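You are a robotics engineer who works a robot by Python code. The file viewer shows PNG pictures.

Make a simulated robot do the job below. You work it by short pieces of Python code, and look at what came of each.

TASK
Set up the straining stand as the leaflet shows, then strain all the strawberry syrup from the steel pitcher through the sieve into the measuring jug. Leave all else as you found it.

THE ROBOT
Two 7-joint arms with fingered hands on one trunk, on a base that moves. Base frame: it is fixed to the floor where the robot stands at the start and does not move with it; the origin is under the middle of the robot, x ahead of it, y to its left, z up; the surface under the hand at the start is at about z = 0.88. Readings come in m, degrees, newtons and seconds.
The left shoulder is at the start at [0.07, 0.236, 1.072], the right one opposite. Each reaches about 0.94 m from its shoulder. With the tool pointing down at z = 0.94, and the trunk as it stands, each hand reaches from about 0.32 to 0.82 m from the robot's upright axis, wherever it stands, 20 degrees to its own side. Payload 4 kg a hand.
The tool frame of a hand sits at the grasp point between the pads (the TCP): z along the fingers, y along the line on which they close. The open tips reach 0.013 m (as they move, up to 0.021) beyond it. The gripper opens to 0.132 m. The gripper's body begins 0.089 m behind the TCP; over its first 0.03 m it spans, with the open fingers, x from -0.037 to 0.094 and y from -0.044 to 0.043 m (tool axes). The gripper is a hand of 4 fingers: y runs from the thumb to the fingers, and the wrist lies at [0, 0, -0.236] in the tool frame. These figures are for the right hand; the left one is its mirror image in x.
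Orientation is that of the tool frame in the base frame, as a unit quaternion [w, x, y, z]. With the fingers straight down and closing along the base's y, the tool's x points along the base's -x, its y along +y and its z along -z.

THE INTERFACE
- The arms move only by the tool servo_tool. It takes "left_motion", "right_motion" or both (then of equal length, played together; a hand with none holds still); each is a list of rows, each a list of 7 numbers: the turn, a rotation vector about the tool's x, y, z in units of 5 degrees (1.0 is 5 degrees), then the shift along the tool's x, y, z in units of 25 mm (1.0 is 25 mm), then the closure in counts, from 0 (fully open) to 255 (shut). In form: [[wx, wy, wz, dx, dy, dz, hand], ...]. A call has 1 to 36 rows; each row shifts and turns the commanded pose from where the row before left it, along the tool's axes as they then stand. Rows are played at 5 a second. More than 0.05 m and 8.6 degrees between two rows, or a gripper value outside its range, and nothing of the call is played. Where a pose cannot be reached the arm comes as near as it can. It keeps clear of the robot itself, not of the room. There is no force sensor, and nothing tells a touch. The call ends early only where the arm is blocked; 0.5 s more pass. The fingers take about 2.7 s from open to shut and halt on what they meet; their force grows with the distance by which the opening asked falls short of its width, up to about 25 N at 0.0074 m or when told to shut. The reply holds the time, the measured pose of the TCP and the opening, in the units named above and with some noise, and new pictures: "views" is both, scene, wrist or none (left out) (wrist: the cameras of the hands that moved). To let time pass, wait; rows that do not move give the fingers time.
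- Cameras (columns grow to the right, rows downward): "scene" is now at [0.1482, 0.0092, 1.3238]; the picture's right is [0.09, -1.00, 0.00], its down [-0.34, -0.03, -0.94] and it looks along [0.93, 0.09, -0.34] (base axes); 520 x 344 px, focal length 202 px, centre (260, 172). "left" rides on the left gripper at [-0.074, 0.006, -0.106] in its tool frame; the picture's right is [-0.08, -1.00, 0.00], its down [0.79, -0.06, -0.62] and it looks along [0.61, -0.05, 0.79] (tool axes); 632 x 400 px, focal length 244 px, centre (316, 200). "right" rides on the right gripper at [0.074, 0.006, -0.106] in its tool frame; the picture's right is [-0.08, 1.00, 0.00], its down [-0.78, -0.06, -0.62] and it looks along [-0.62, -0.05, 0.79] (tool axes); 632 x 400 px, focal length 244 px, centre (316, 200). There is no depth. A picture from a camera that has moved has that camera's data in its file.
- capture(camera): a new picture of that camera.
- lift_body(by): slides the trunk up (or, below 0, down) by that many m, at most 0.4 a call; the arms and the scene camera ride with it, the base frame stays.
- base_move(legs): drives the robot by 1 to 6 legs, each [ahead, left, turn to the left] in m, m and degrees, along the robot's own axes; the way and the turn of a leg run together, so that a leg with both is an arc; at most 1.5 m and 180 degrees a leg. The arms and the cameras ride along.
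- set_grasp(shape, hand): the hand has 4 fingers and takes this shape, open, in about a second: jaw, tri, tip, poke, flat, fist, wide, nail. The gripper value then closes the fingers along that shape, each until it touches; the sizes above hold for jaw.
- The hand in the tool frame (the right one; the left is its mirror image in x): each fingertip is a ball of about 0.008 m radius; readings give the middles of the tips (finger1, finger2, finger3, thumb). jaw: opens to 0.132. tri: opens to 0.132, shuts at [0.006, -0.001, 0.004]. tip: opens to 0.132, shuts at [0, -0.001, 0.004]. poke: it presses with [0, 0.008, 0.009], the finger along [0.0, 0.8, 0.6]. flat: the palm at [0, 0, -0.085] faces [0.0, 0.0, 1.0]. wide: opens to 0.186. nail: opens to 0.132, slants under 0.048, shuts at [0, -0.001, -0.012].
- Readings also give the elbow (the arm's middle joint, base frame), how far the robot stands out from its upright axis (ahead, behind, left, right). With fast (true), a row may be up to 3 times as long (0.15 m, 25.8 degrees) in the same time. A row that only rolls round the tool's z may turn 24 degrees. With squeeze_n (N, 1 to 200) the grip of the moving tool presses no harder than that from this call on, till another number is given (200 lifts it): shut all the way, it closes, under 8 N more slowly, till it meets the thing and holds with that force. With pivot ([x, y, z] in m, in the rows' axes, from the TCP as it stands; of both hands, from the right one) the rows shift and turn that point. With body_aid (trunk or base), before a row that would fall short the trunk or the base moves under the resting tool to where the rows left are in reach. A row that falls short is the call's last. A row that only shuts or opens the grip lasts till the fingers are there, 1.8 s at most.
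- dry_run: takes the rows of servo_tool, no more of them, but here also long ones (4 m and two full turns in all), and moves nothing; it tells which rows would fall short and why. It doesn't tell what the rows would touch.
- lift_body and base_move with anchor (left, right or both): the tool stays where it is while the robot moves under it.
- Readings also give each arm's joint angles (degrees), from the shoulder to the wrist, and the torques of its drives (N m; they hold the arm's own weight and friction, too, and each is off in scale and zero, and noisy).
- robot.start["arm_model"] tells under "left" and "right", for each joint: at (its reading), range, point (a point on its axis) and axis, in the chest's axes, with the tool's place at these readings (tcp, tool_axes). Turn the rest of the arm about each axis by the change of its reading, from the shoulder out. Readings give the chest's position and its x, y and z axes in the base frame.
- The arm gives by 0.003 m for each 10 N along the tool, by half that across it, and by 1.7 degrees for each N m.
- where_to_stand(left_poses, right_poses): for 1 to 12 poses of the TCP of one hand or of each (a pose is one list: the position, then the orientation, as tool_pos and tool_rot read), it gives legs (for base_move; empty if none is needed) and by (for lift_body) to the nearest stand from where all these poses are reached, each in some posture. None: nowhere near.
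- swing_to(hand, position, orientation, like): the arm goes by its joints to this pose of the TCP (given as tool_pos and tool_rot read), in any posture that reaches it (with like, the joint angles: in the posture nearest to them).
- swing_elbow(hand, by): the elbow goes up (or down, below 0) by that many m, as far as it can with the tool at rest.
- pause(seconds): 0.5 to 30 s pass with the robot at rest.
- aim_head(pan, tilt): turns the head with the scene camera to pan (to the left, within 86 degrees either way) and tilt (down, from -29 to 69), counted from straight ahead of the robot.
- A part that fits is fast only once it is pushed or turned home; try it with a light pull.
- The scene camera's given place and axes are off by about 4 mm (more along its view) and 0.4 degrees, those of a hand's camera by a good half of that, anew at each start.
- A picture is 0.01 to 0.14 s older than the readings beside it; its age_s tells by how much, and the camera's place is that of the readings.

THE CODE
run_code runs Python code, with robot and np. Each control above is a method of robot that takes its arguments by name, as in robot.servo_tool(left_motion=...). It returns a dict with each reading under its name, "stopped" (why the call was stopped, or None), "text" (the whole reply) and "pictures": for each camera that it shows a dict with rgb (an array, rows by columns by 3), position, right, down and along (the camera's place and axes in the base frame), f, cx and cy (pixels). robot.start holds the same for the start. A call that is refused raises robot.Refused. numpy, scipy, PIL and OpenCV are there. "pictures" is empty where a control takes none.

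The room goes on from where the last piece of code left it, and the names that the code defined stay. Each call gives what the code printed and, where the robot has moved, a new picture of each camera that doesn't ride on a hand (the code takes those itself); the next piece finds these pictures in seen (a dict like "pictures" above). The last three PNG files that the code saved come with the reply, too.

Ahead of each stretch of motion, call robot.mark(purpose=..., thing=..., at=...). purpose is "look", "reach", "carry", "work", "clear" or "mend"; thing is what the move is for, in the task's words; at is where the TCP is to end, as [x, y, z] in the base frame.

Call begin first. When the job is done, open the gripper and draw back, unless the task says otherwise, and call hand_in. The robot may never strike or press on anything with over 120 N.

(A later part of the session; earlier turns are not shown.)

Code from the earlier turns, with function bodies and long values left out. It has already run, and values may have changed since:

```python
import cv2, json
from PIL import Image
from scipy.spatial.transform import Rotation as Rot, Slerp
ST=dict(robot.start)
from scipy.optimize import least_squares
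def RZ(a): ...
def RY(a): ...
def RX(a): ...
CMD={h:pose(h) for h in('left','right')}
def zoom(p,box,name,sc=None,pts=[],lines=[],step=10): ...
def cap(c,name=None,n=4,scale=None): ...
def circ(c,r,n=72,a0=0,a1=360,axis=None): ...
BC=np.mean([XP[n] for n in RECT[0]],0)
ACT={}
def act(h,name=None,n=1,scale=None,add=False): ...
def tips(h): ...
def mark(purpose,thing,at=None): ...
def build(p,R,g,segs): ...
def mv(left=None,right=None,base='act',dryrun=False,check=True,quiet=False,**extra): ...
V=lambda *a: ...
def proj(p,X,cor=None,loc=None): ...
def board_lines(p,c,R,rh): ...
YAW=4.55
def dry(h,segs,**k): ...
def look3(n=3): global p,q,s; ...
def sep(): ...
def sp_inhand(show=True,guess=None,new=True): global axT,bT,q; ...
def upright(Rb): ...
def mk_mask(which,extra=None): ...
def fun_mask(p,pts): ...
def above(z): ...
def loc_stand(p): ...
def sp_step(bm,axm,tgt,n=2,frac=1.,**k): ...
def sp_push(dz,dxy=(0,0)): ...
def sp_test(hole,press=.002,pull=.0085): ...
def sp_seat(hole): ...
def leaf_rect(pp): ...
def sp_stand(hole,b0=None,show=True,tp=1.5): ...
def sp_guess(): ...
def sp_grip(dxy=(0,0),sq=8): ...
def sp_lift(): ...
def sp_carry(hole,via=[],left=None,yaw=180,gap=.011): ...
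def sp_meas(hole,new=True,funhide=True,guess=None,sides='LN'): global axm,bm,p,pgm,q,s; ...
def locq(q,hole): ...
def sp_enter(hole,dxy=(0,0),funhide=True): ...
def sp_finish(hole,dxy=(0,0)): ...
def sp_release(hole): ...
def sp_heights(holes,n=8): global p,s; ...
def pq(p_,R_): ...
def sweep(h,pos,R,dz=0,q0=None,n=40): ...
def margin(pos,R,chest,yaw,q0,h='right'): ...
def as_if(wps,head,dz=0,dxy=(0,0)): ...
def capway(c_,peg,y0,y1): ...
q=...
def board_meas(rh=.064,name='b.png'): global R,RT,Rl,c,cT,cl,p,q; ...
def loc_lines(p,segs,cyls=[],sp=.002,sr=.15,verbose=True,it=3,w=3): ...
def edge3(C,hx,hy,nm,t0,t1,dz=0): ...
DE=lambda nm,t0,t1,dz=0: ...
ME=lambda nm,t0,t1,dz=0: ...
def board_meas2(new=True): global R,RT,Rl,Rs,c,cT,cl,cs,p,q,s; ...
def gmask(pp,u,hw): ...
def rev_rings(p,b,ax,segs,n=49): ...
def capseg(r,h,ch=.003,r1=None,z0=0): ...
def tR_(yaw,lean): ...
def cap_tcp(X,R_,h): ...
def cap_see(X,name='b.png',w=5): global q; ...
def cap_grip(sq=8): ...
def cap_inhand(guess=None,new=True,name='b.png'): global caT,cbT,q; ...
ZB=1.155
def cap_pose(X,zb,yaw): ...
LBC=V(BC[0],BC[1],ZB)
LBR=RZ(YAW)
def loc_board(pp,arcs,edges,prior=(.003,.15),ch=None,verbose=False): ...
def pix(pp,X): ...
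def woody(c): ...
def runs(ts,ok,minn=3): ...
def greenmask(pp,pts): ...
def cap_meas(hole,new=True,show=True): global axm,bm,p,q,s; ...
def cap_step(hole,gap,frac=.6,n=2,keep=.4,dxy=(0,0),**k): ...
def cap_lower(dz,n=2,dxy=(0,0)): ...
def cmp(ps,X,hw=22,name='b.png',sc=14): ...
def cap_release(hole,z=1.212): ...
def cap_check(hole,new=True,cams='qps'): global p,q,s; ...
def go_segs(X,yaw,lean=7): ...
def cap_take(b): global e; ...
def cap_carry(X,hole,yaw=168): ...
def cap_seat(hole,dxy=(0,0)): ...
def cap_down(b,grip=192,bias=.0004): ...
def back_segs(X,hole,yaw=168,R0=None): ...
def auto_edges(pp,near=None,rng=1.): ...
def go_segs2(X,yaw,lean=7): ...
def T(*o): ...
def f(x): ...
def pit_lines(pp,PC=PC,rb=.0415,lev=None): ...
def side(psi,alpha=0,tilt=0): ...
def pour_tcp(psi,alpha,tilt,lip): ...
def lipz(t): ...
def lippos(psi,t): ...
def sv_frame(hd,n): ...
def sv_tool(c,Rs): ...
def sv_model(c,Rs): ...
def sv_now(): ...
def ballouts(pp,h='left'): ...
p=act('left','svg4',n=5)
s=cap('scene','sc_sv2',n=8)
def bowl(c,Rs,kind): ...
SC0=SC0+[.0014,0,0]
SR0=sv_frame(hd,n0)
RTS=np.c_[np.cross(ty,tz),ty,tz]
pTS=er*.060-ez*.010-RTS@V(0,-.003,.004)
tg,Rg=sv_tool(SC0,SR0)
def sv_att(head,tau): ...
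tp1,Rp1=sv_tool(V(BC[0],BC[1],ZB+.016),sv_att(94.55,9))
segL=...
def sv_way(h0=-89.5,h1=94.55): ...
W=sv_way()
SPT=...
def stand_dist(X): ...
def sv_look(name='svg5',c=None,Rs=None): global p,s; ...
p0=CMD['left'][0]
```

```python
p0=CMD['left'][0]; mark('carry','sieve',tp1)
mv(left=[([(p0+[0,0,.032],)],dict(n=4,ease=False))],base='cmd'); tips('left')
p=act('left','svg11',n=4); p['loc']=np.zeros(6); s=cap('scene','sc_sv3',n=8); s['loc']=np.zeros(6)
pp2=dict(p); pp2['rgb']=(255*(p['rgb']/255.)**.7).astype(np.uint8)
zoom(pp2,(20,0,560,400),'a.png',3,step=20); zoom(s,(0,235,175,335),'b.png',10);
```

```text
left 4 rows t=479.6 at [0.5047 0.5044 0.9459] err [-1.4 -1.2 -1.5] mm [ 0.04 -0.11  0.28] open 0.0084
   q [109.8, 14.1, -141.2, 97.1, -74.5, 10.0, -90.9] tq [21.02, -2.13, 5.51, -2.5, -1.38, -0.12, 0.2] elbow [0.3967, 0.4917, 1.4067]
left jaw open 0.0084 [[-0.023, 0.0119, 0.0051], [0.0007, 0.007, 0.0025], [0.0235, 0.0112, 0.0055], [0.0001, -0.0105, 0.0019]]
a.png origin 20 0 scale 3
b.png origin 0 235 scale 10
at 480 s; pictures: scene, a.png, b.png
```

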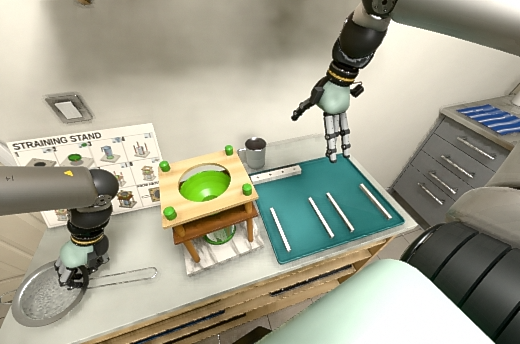

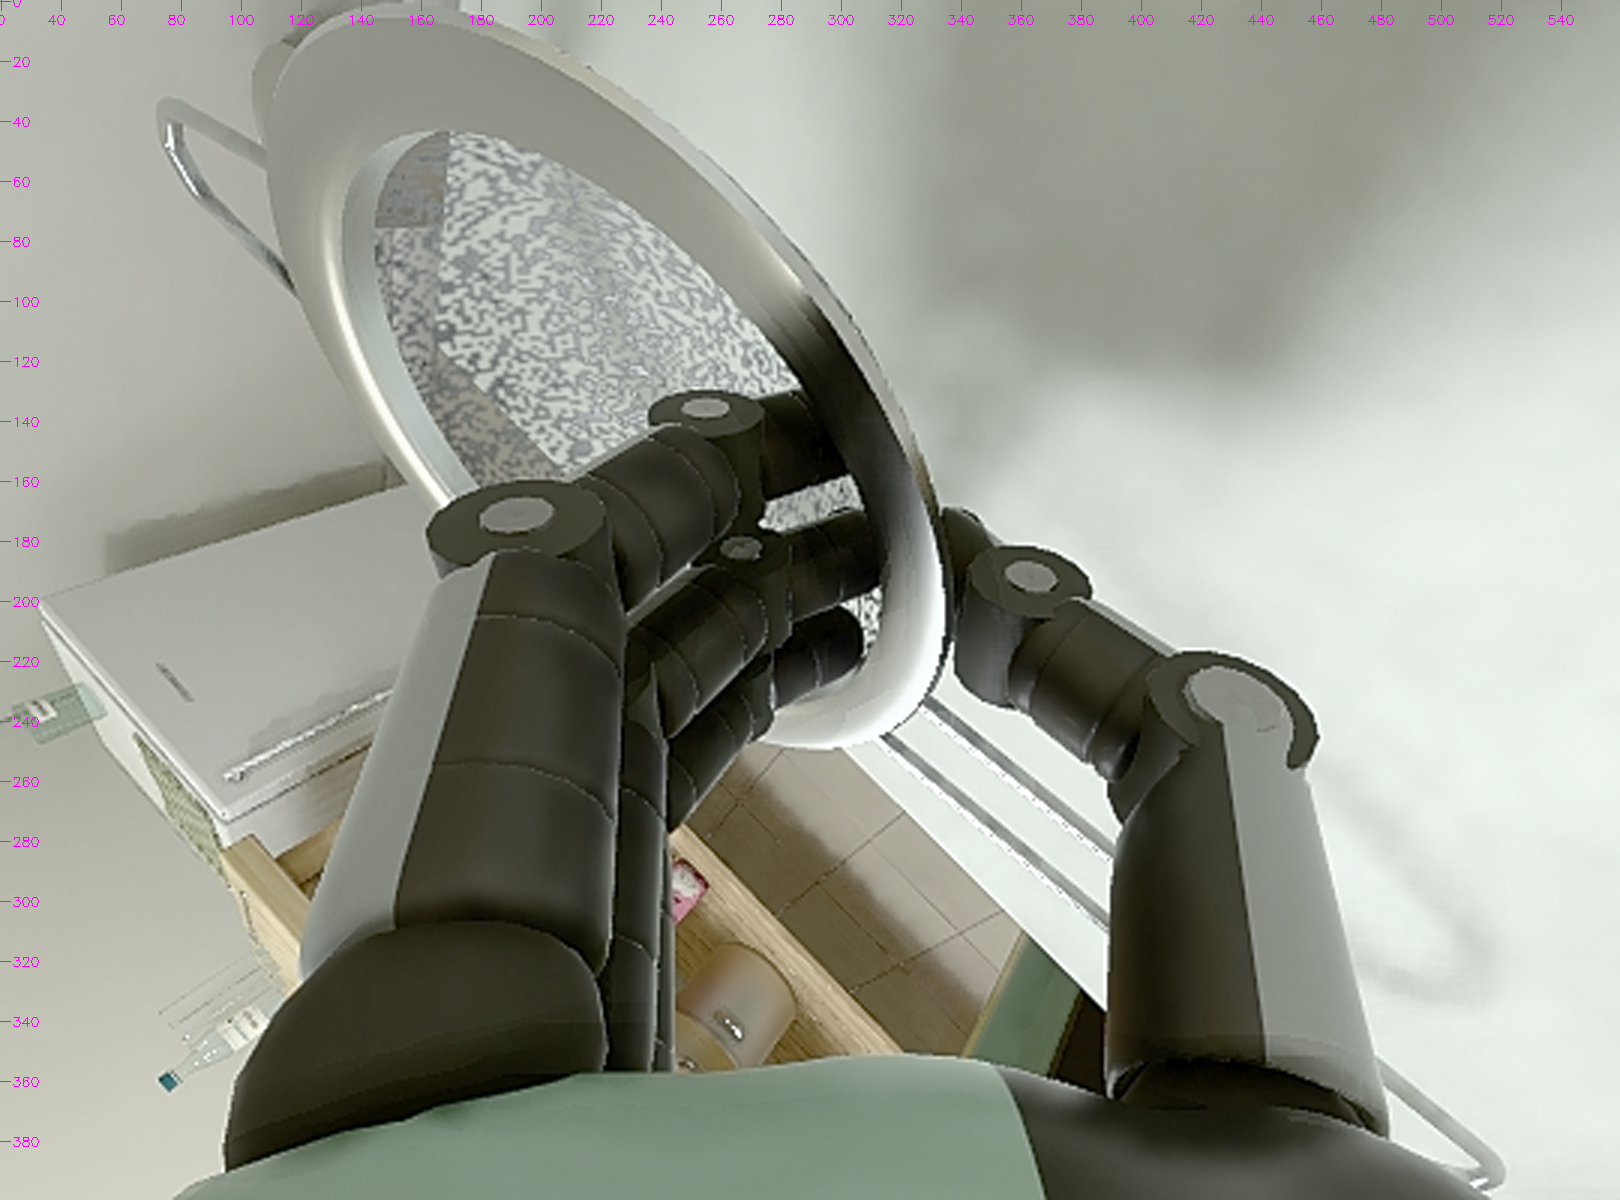

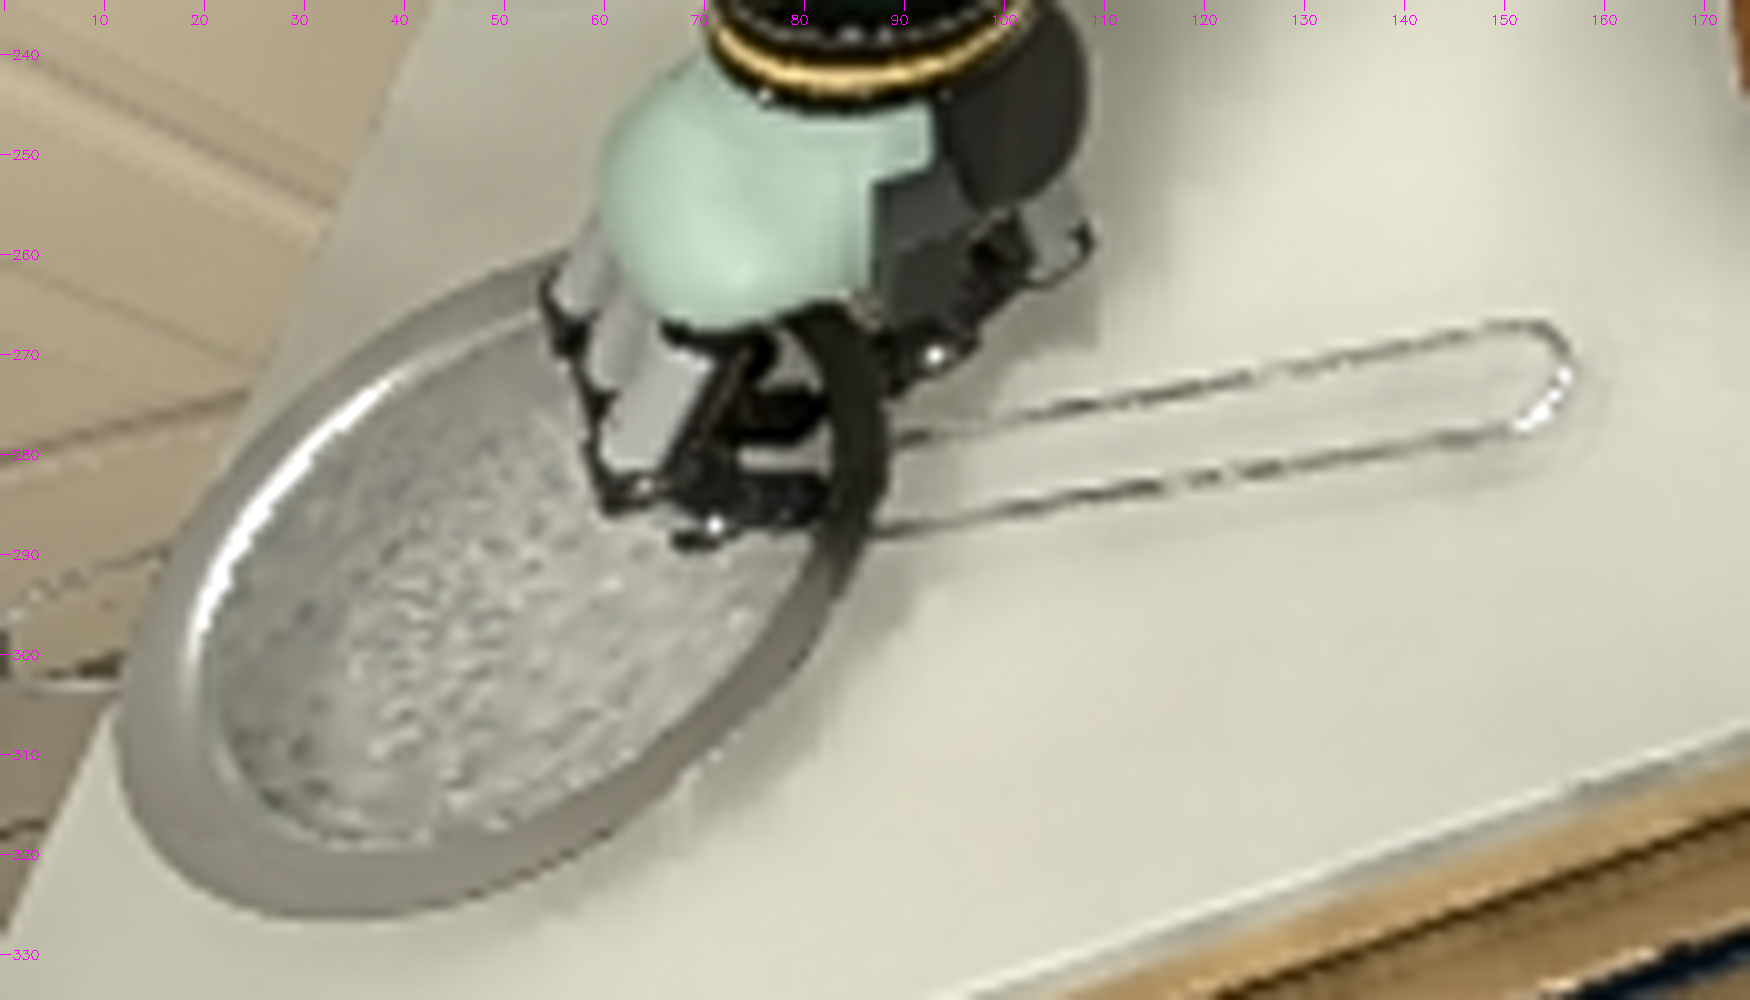

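```python
ROUT=.0745
def sv_fit(obs,c,Rs,verbose=True):
    """obs: (pic,kind,points); kind 'o' outer rim, 'w+' / 'w-' the wires"""
    c0,R0=np.array(c),Rs.copy()
    def curves(c,R_):
        return {'o':c+circ(V(0,0,0),ROUT,361)@R_.T,'w+':c+np.linspace([.07,.0105,-.001],[.224,.0136,-.001],60)@R_.T,'w-':c+np.linspace([.07,-.0105,-.001],[.224,-.0136,-.001],60)@R_.T}
    def f(x):
        c=c0+x[:3]; R_=Rot.from_rotvec(x[3:6]).as_matrix()@R0; C=curves(c,R_); r=list(x[:3]/.02)+list(x[3:6]/.3)
        for pp,k,pts in obs:
            U=proj(pp,C[k]); pts=np.array(pts,float); i_=((pts[:,None]-U[None,:-1])**2).sum(2).argmin(1)
            t=U[i_+1]-U[i_]; t/=np.linalg.norm(t,axis=1)[:,None]; e=pts-U[i_]
            r+=list((t[:,0]*e[:,1]-t[:,1]*e[:,0])/(1.5 if pp['cam']=='left' else .5))
        return np.array(r)
    s_=least_squares(f,np.zeros(6),x_scale=[1e-3]*3+[.01]*3,loss='soft_l1'); x=s_.x
    c=c0+x[:3]; R_=Rot.from_rotvec(x[3:6]).as_matrix()@R0
    if verbose: print('sieve c',c,'heading',round(np.degrees(np.arctan2(R_[1,0],R_[0,0])),1),'normal',np.degrees(R_[:2,2]).round(1),'rms',np.sqrt(np.mean(s_.fun[6:]**2)).round(2))
    return c,R_
LO=[(110,40),(120,16),(150,3),(180,7),(220,25),(260,57),(290,93),(315,133),(333,175),(336,205),(332,226),(318,242),(295,249),(277,247),(108,62),(119,98),(137,133),(160,168)]
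LWp=[(330,235),(360,259),(388,283),(485,357),(510,378)]; LWm=[(315,246),(350,277),(387,306)]
SO=[(52,261),(35,270),(22,282),(14,297),(11,309),(16,320),(30,326),(45,325),(62,317),(78,303),(86,289),(88.3,278),(86,268)]
SWp=[(92,278.5),(110,275),(130,271.2),(148,267.3)]; SWm=[(90,288),(112,283.6),(130,281),(148,277.8)]
tp,tR=ACT['left']; cg=tp-tR@RTS.T@pTS; Rg_=tR@RTS.T
c_,Rs=sv_fit([(p,'o',LO),(p,'w+',LWp),(p,'w-',LWm),(s,'o',SO),(s,'w+',SWp),(s,'w-',SWm)],cg,Rg_)
RTS2=Rs.T@tR; pTS2=Rs.T@(tp-c_)
print('turned in hand',np.degrees(Rot.from_matrix(RTS@RTS2.T).as_rotvec()).round(1))
for t in np.array(ST['left_fingertips']): y=pTS2+RTS2@t; print('tip r,az,z',round(np.hypot(y[0],y[1])*1000,1),round(np.degrees(np.arctan2(y[1],y[0])),1),round(y[2]*1000,1))
def sv_model(c,Rs):
    L=[c+circ(V(0,0,0),ROUT,73)@Rs.T,c+circ(V(0,0,0),.0612,73)@Rs.T]
    L.append(c+np.array([[.073,.0105,-.001],[.224,.0136,-.001],[.2355,0,-.001],[.224,-.0136,-.001],[.073,-.0105,-.001]])@Rs.T)
    L.append(c+np.array([[-.072,.015,-.001],[-.099,.007,-.001],[-.099,-.007,-.001],[-.072,-.015,-.001]])@Rs.T)
    return L
zoom(pp2,(20,0,560,400),'a.png',3,step=20,lines=[proj(p,x) for x in sv_model(c_,Rs)]); zoom(s,(0,235,175,335),'b.png',10,lines=[proj(s,x) for x in sv_model(c_,Rs)]);
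```

```text
sieve c [0.4786 0.5563 0.9602] heading -92.6 normal [-11.6  -9.8] rms 1.16
turned in hand [11.7 -1.3 -3.1]
tip r,az,z 50.7 53.5 -13.2
tip r,az,z 51.6 26.4 -9.1
tip r,az,z 52.6 0.8 -5.9
tip r,az,z 67.5 26.3 -16.6
a.png origin 20 0 scale 3
b.png origin 0 235 scale 10
at 480 s; pictures: a.png, b.png
```

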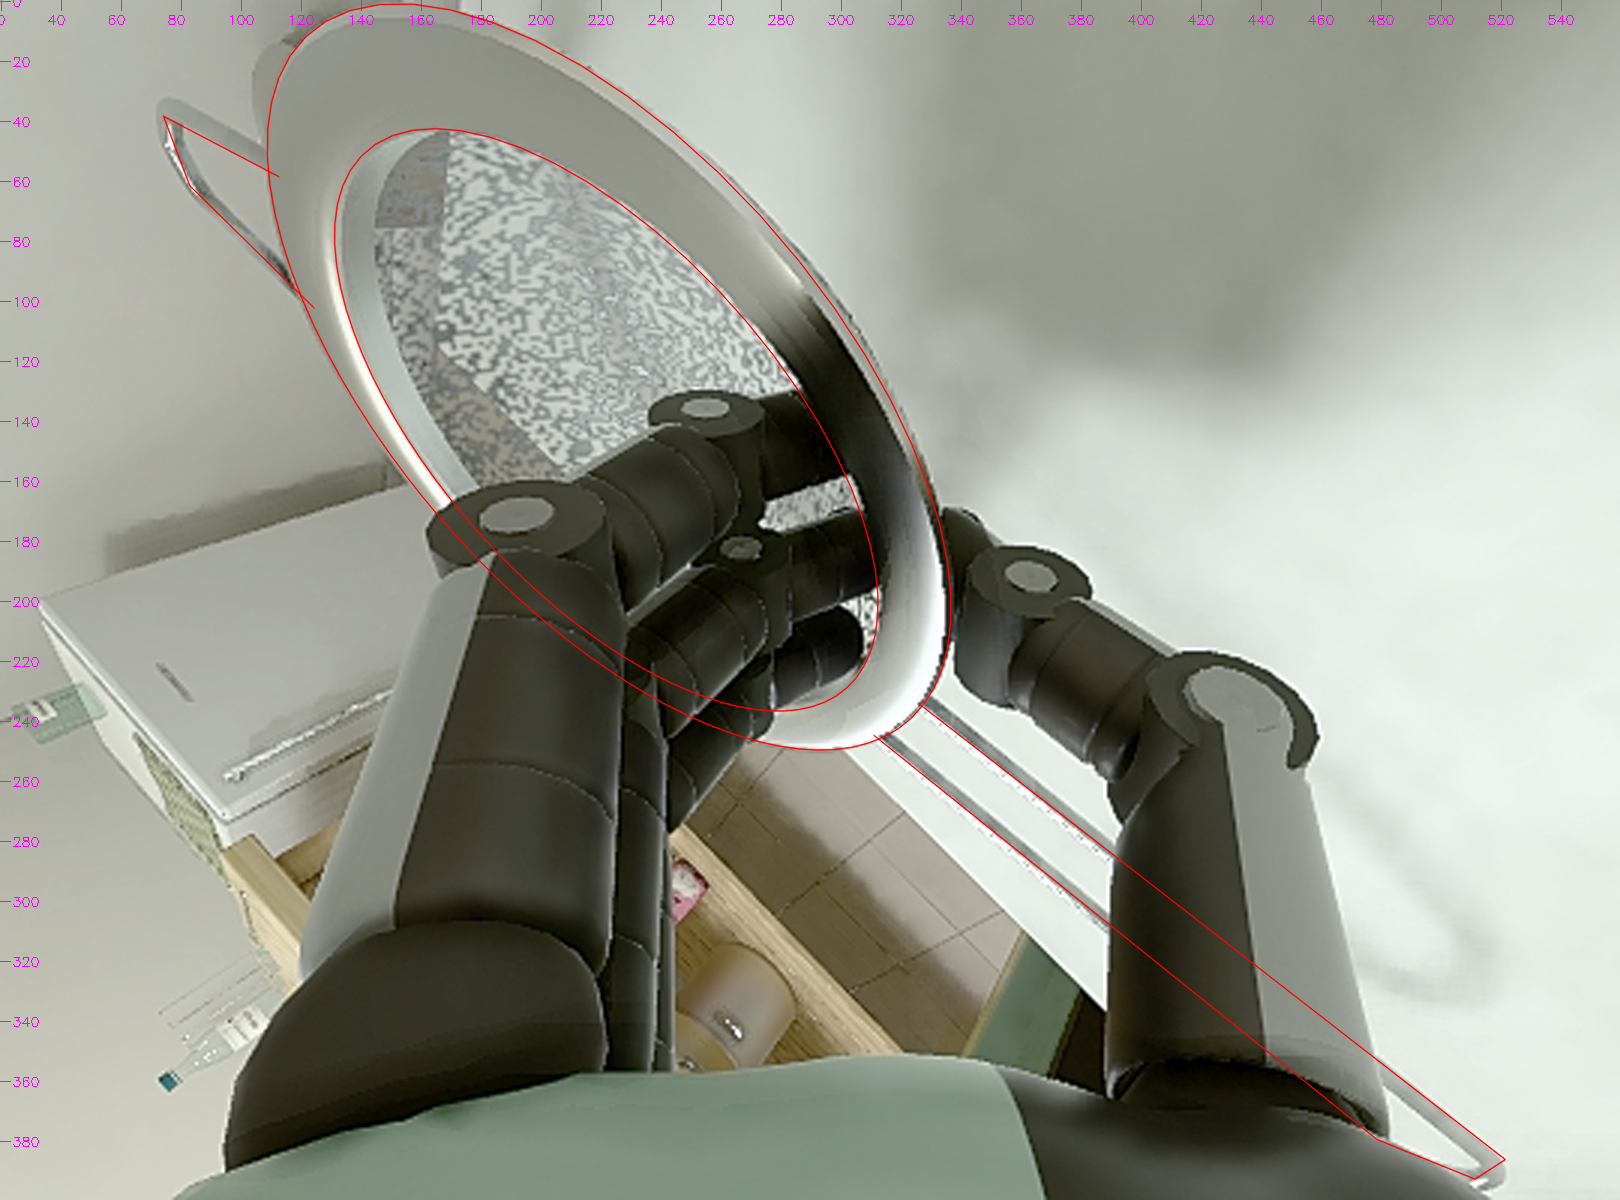

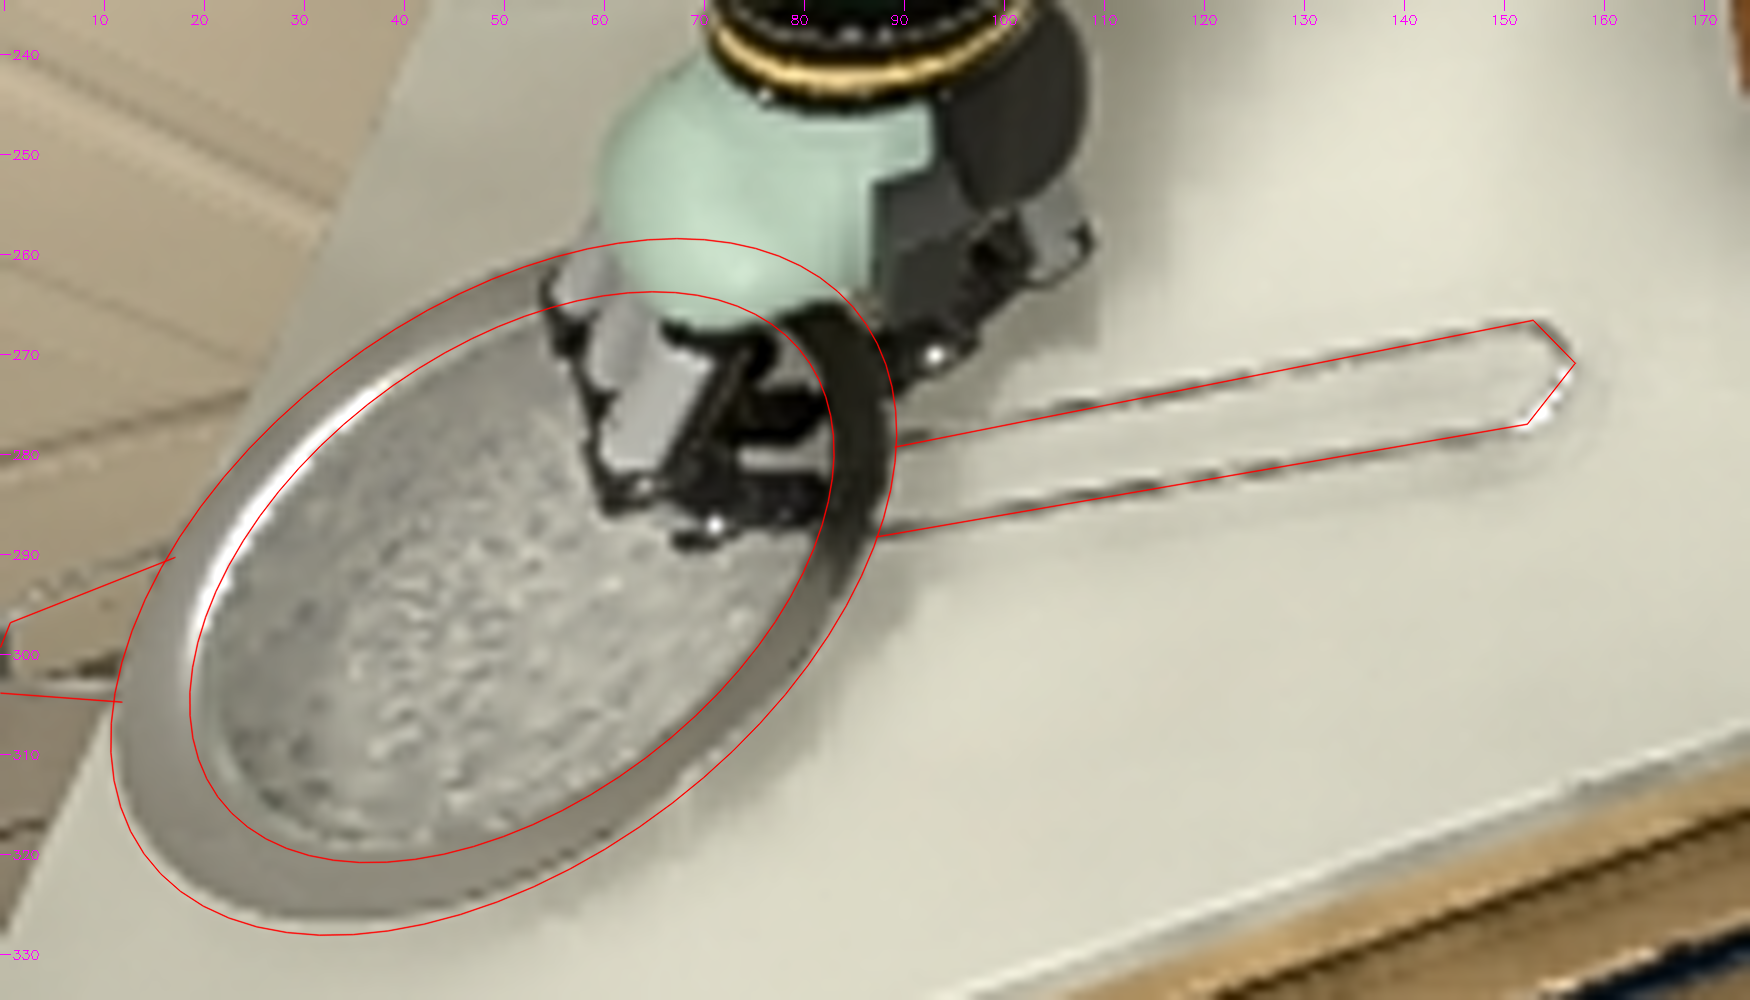

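```python
RTS_old,pTS_old=RTS.copy(),pTS.copy(); RTS,pTS=RTS2,pTS2
SRf=RZ(90+YAW)@RY(-10); SCf=V(BC[0],BC[1],ZB+.019)+RZ(90+YAW)@V(.001,0,0)
tp1,Rp1=sv_tool(SCf,SRf); print(tp1,Rp1,SRf[:,0])
Wn=[(CMD['left'][0]+[0,0,.02],CMD['left'][1])]+W[1:4]+[(V(.523,.285,1.272),Slerp([0,1],Rot.from_matrix([W[3][1],Rp1]))(.6).as_matrix()),(tp1+[0,.004,.068],Rp1),(tp1+[0,0,.04],Rp1)]
segL=[(Wn,dict(v=.035,w=7,rad=.04))]
ps=build(*CMD['left'],255,segL); print(len(ps))
for x in ps:
    X=x[0]+(SPT-pTS)@RTS@x[1].T; print(round(stand_dist(X).min(),3),round(X[:,0].max(),2),round(X[:,2].min(),3),end=' | ')
print(dry('left',segL+[[(tp1,Rp1)]]))
```

```text
[0.5194 0.1883 1.173 ] [[ 0.8269  0.4252  0.3679]
 [ 0.5031 -0.8517 -0.1465]
 [ 0.2511  0.3063 -0.9182]] [-0.0781  0.9817  0.1736]
31
0.091 0.55 0.929 | 0.082 0.55 0.957 | 0.074 0.54 0.985 | 0.068 0.54 1.01 | 0.065 0.54 1.03 | 0.064 0.56 1.045 | 0.065 0.58 1.058 | 0.07 0.6 1.072 | 0.083 0.62 1.085 | 0.1 0.63 1.099 | 0.121 0.64 1.111 | 0.139 0.66 1.124 | 0.126 0.67 1.136 | 0.112 0.68 1.147 | 0.1 0.69 1.158 | 0.089 0.69 1.169 | 0.079 0.69 1.18 | 0.066 0.69 1.188 | 0.051 0.69 1.192 | 0.039 0.68 1.195 | 0.037 0.67 1.198 | 0.037 0.66 1.201 | 0.034 0.65 1.205 | 0.039 0.64 1.209 | 0.039 0.62 1.209 | 0.041 0.61 1.206 | 0.045 0.61 1.202 | 0.043 0.62 1.198 | 0.039 0.62 1.194 | 0.022 0.62 1.177 | 0.01 0.62 1.165 | (33, 'every row is in reach')
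at 480 s; pictures: scene
```

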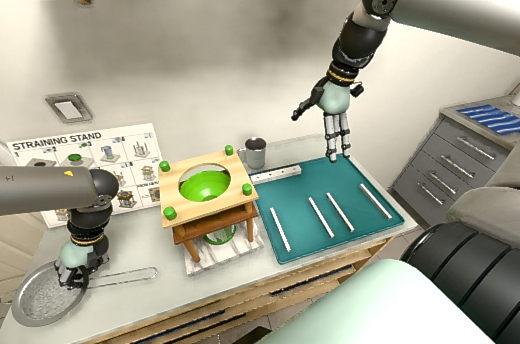

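```python
SRf=RZ(90+YAW)@RY(-9.5)@RX(5); SCf=V(BC[0],BC[1],ZB+.019)+RZ(90+YAW)@V(.001,0,0)
tp1,Rp1=sv_tool(SCf,SRf); print(tp1,Rp1)
Wn=[(CMD['left'][0]+[0,0,.02],CMD['left'][1])]+W[1:4]+[(V(.523,.285,1.272),Slerp([0,1],Rot.from_matrix([W[3][1],Rp1]))(.6).as_matrix()),(tp1+[0,.004,.068],Rp1),(tp1+[0,0,.04],Rp1)]
segL=[(Wn,dict(v=.035,w=7,rad=.04))]
mark('carry','sieve',tp1)
mv(left=segL,base='cmd'); tips('left')
def sv_view():
    global q,p,s,c_,Rs
    look3(); tp,tR=ACT['left']; Rs=tR@RTS.T; c_=tp-Rs@pTS; print('sieve by hand',c_,((c_-SCf)*1000).round(1))
    ims=[]
    for pp,hw in((q,75),(s,58)):
        u=proj(pp,c_-[0,0,.02]); ims.append(cv2.resize(zoom(pp,(u[0]-hw,u[1]-hw,u[0]+hw,u[1]+hw),None,8,lines=[proj(pp,x) for x in sv_model(c_,Rs)]+board_lines(pp,LBC,LBR,.064)),(950,950)))
    Image.fromarray(np.hstack(ims)).save('b.png')
    pp2=dict(p); pp2['rgb']=(255*(p['rgb']/255.)**.8).astype(np.uint8)
    zoom(pp2,(20,0,560,400),'a.png',3,step=20,lines=[proj(p,x) for x in sv_model(c_,Rs)]+board_lines(p,LBC,LBR,.064))
sv_view()
```

```text
[0.5187 0.1878 1.1749] [[ 0.8374  0.4627  0.2909]
 [ 0.5187 -0.8406 -0.1561]
 [ 0.1723  0.2816 -0.9439]]
left 31 rows t=486.9 at [0.5196 0.1891 1.2137] err [ 0.9  1.2 -1.2] mm [-0.11  0.02  0.02] open 0.0072
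   q [132.6, 20.7, -101.4, 117.1, -64.1, 20.0, 122.2] tq [15.57, 1.14, 8.25, -4.66, 0.36, -0.41, 0.16] elbow [0.316, 0.5034, 1.5376]
left jaw open 0.0072 [[-0.0234, 0.0108, 0.0041], [-0.0003, 0.0057, 0.0033], [0.0235, 0.0112, 0.0055], [0.0001, -0.0105, 0.0019]]
sieve by hand [0.5515 0.1384 1.2129] [ 1.   1.2 38.9]
a.png origin 20 0 scale 3
at 487 s; pictures: scene, b.png, a.png
```

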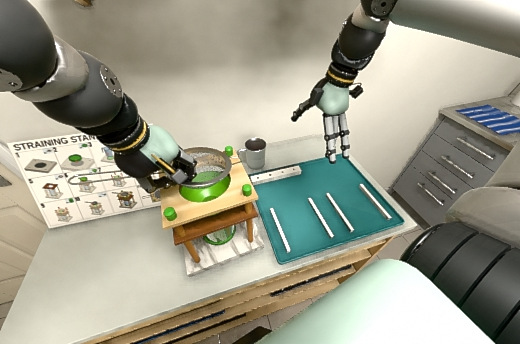

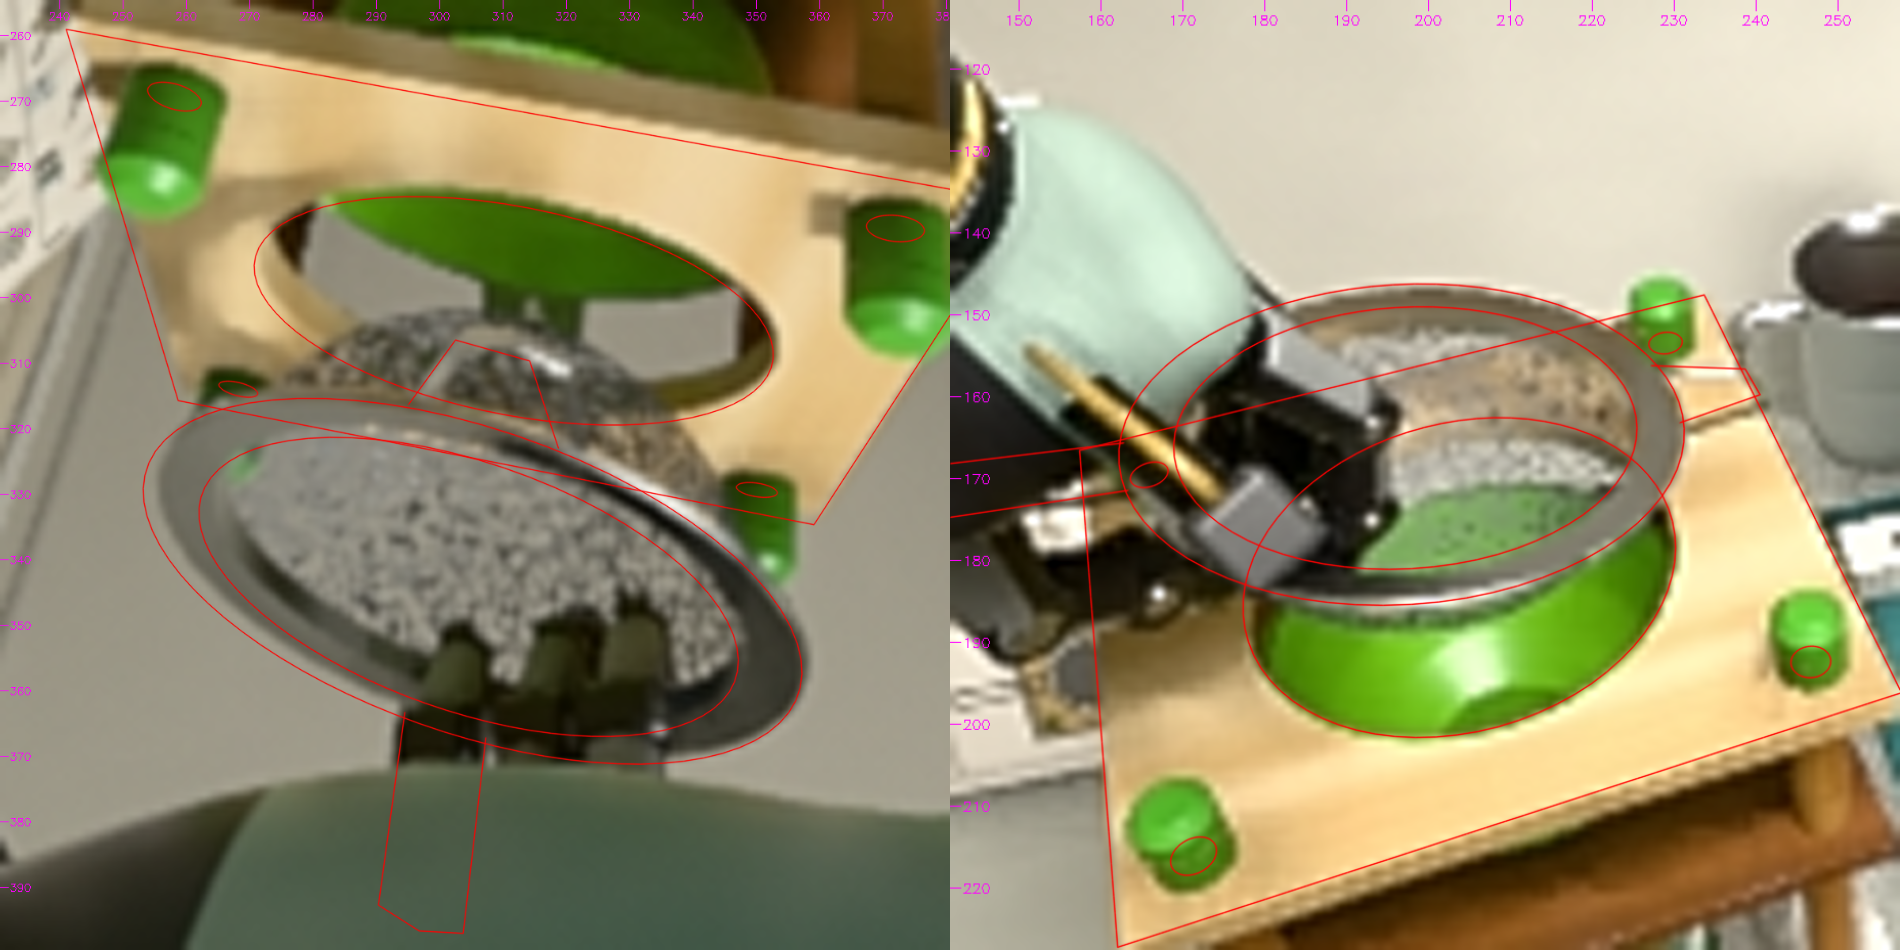

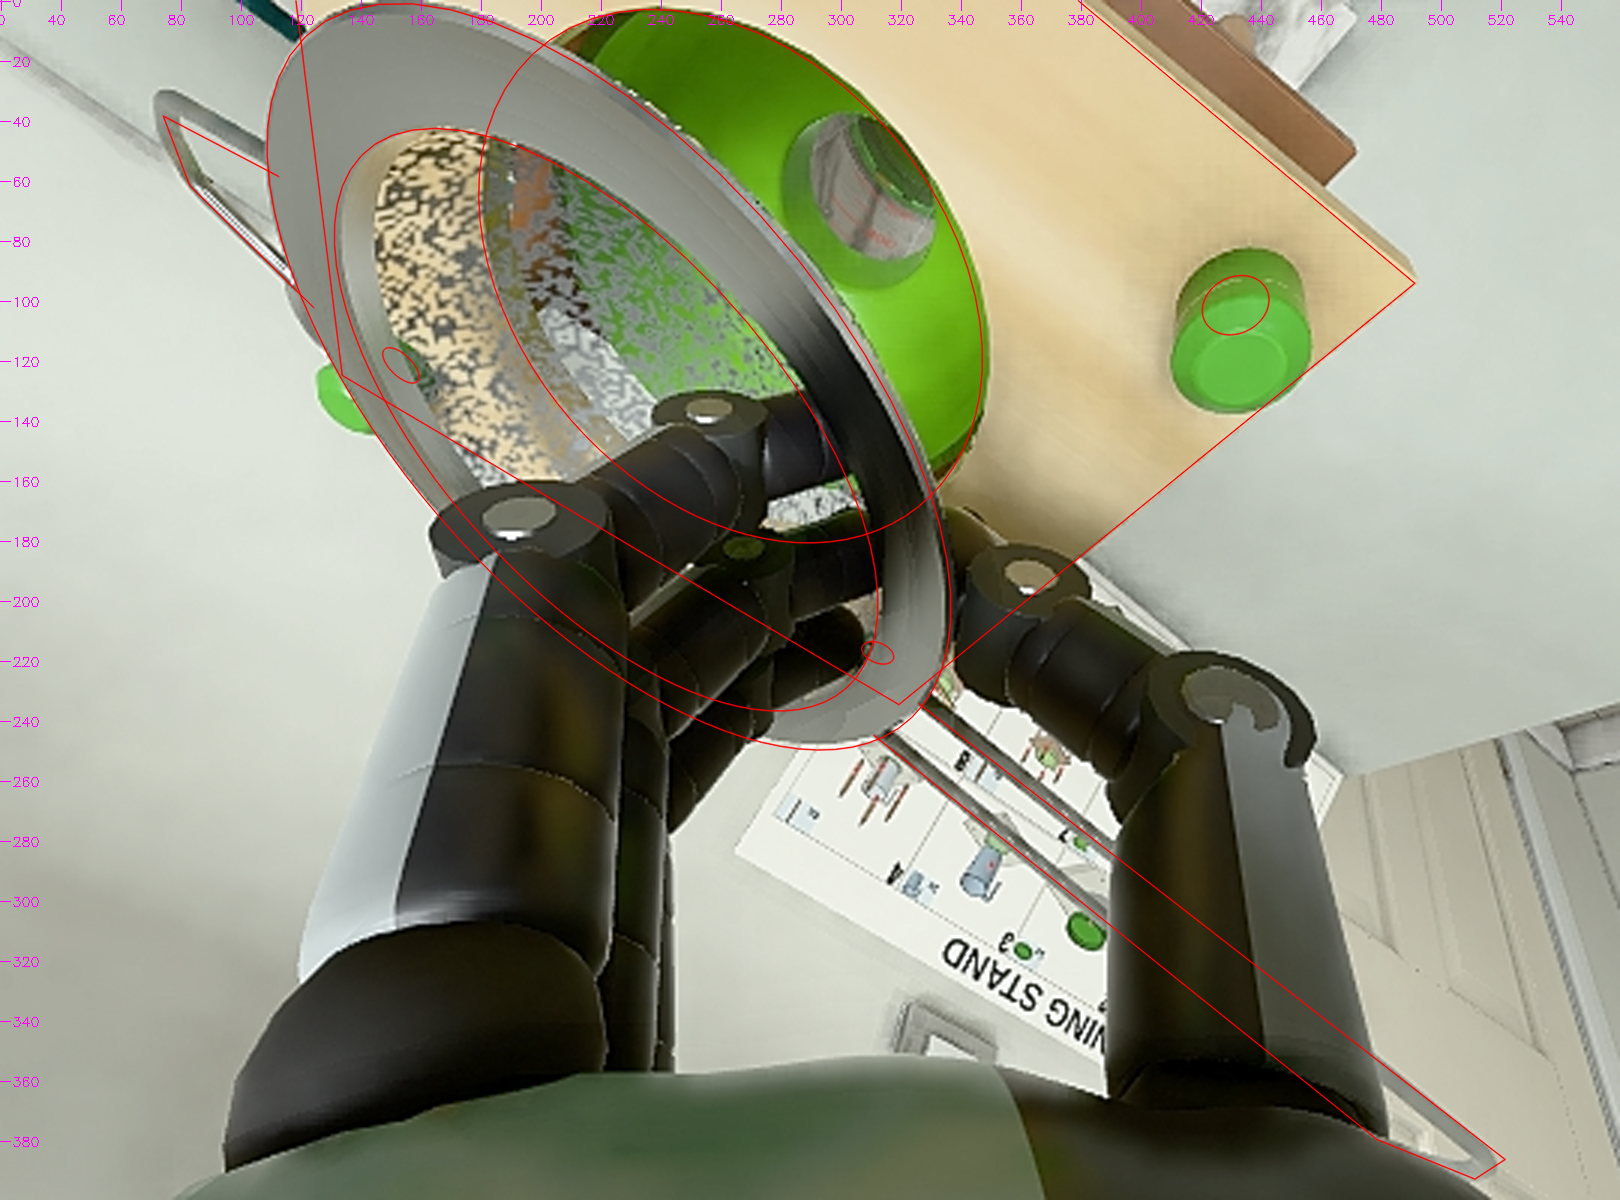

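```python
mv(left=[([(tp1+[0,-.001,.001],Rp1)],dict(n=4))],base='cmd'); tips('left')
sv_view()
tp,tR=ACT['left']
for t in np.array(ST['left_fingertips']): print((tp+tR@t).round(4))
```

```text
left 4 rows t=488.2 at [0.5186 0.1873 1.1744] err [-0.1  0.5 -1.6] mm [-0.05 -0.1  -0.08] open 0.0074
   q [128.6, 20.1, -103.0, 119.5, -62.7, 14.3, 123.5] tq [15.76, 0.9, 7.42, -4.6, 0.41, -0.44, 0.2] elbow [0.3291, 0.5046, 1.5209]
left jaw open 0.0074 [[-0.0234, 0.0108, 0.0041], [-0.0003, 0.0057, 0.0033], [0.0232, 0.0112, 0.004], [0.0001, -0.0105, 0.0019]]
sieve by hand [0.5503 0.1366 1.1735] [-0.2 -0.6 -0.5]
a.png origin 20 0 scale 3
[0.5051 0.1655 1.1695]
[0.5219 0.1818 1.1728]
[0.5443 0.1893 1.1778]
[0.5144 0.1959 1.1696]
at 488 s; pictures: scene, b.png, a.png
```

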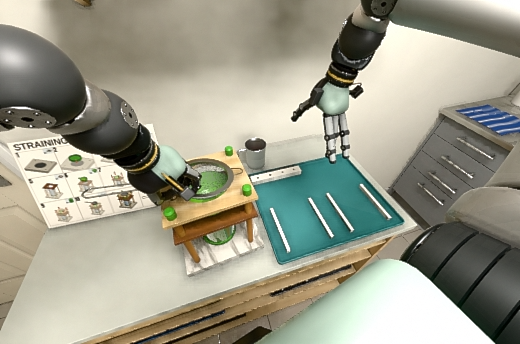

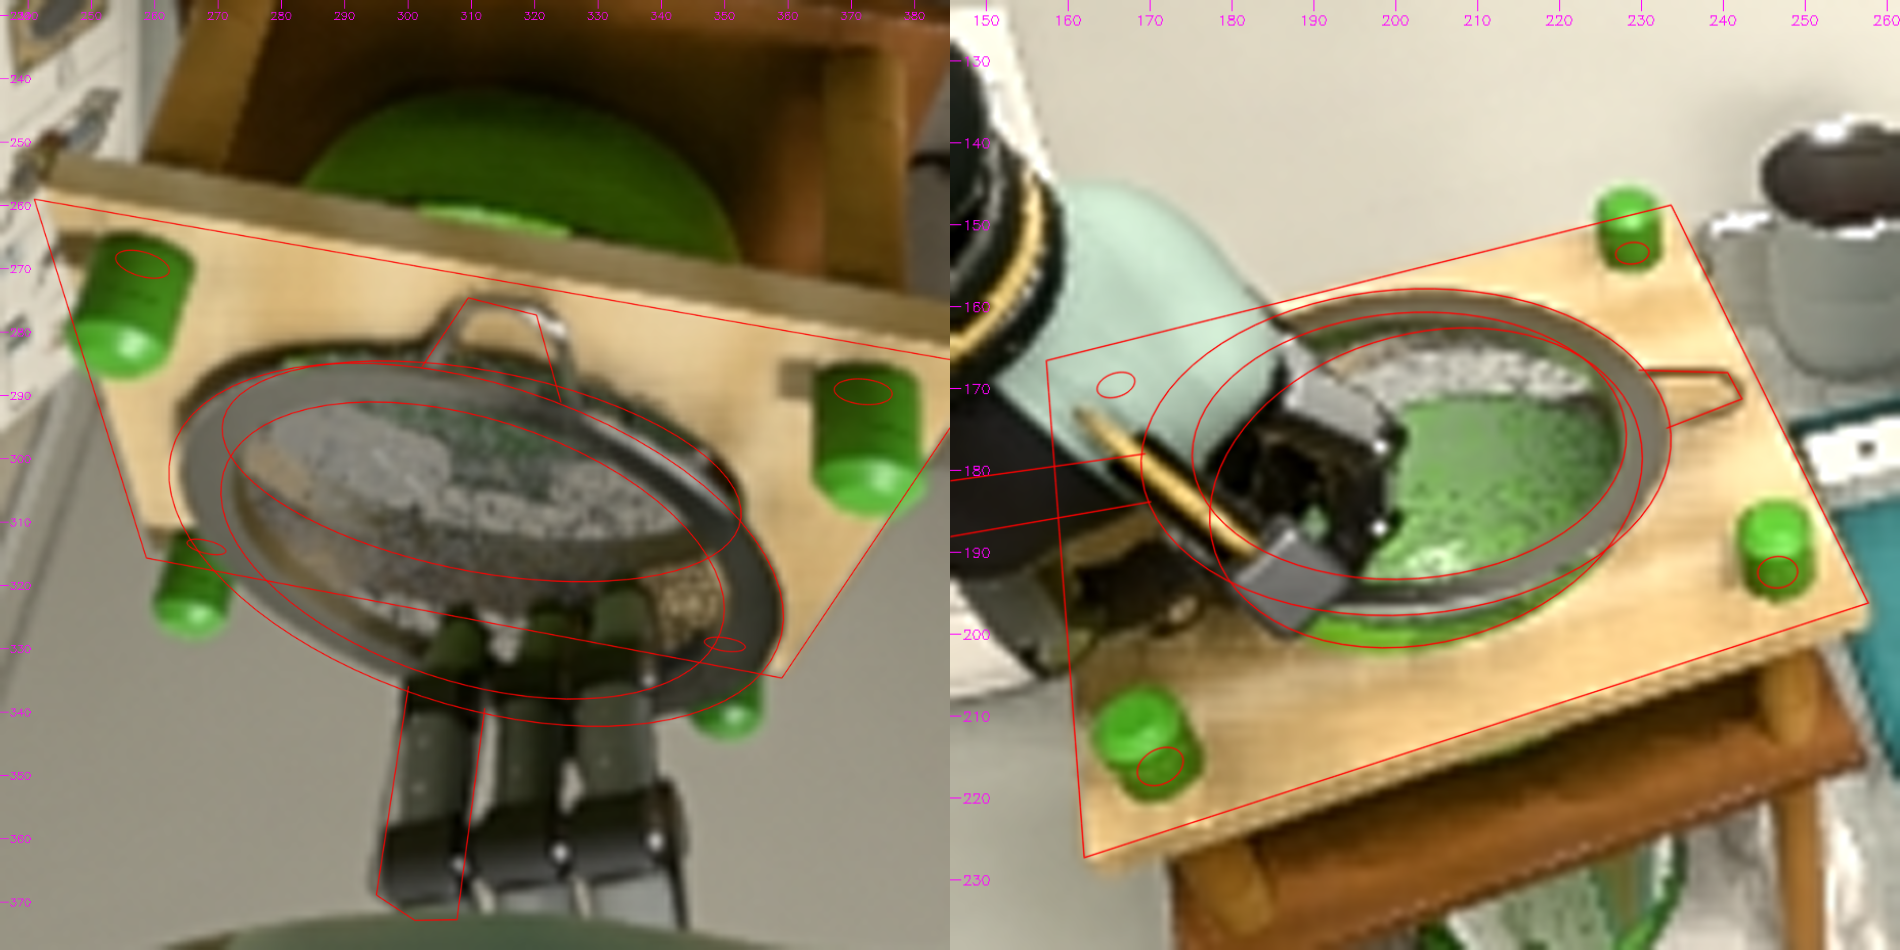

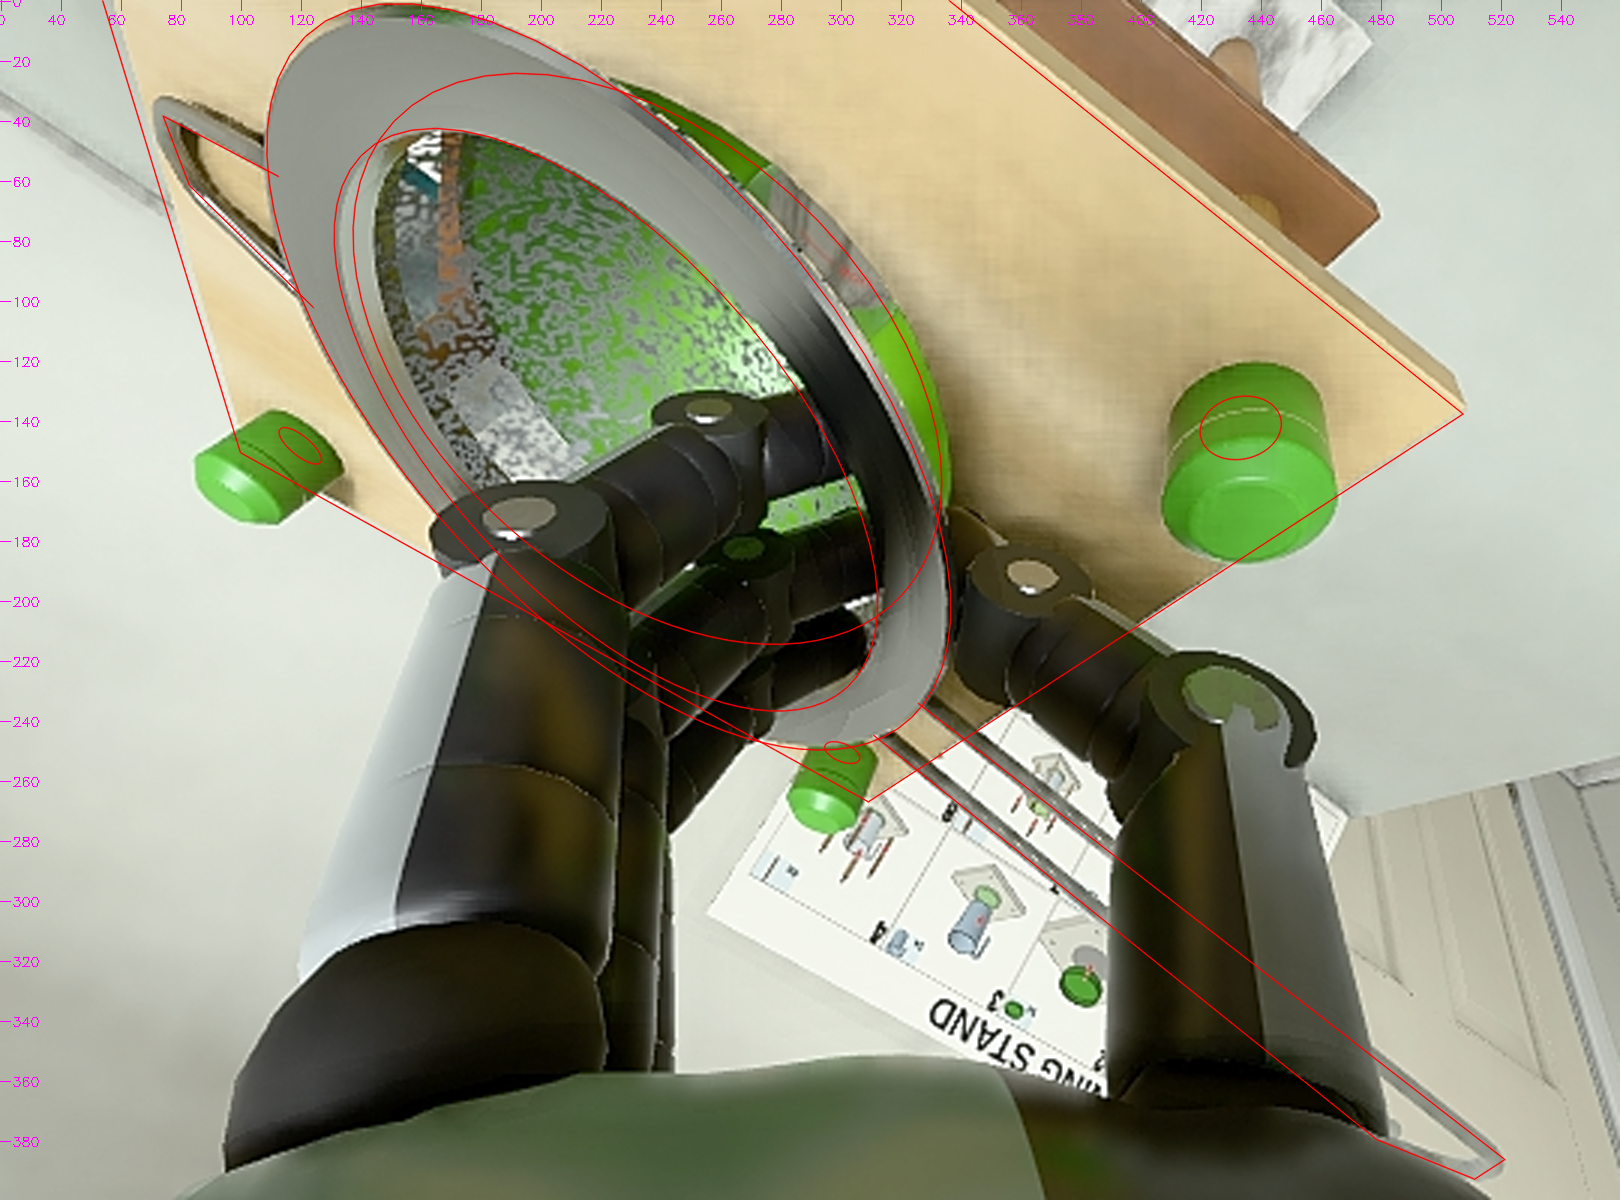

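```python
p0,R0_=CMD['left']; mark('clear','sieve',p0+[0,0,.06])
mv(left=[([(p0+[.001,0,0],None,232)],dict(n=1)),([(p0+[.003,.001,.0015],None,176)],dict(n=5,ease=False)),176],base='cmd'); tips('left')
Rs=RZ(90+YAW); c_=V(BC[0],BC[1],ZB+.003)
def sv_view2():
    global q,p,s
    look3(); ims=[]
    for pp,hw in((q,75),(s,65)):
        u=proj(pp,c_+[0,.02,0]); ims.append(cv2.resize(zoom(pp,(u[0]-hw,u[1]-hw,u[0]+hw,u[1]+hw),None,8,lines=[proj(pp,x) for x in sv_model(c_,Rs)]),(950,950)))
    Image.fromarray(np.hstack(ims)).save('b.png')
    zoom(p,(20,0,560,400),'a.png',3,step=20,lines=[proj(p,x) for x in sv_model(c_,Rs)])
sv_view2()
```

```text
left 7 rows t=491.1 at [0.5216 0.1888 1.1773] err [-0.1  1.  -0.1] mm [ 0.   -0.07 -0.02] open 0.0414
   q [128.7, 20.1, -102.9, 118.8, -62.9, 14.7, 123.0] tq [15.91, 0.37, 7.36, -4.54, 0.25, -0.28, 0.23] elbow [0.3314, 0.504, 1.5202]
left jaw open 0.0414 [[-0.0235, 0.0283, 0.0053], [-0.0003, 0.0283, 0.0041], [0.0238, 0.0273, 0.0055], [0.0005, -0.0299, 0.0039]]
a.png origin 20 0 scale 3
at 491 s; pictures: scene, b.png, a.png
```

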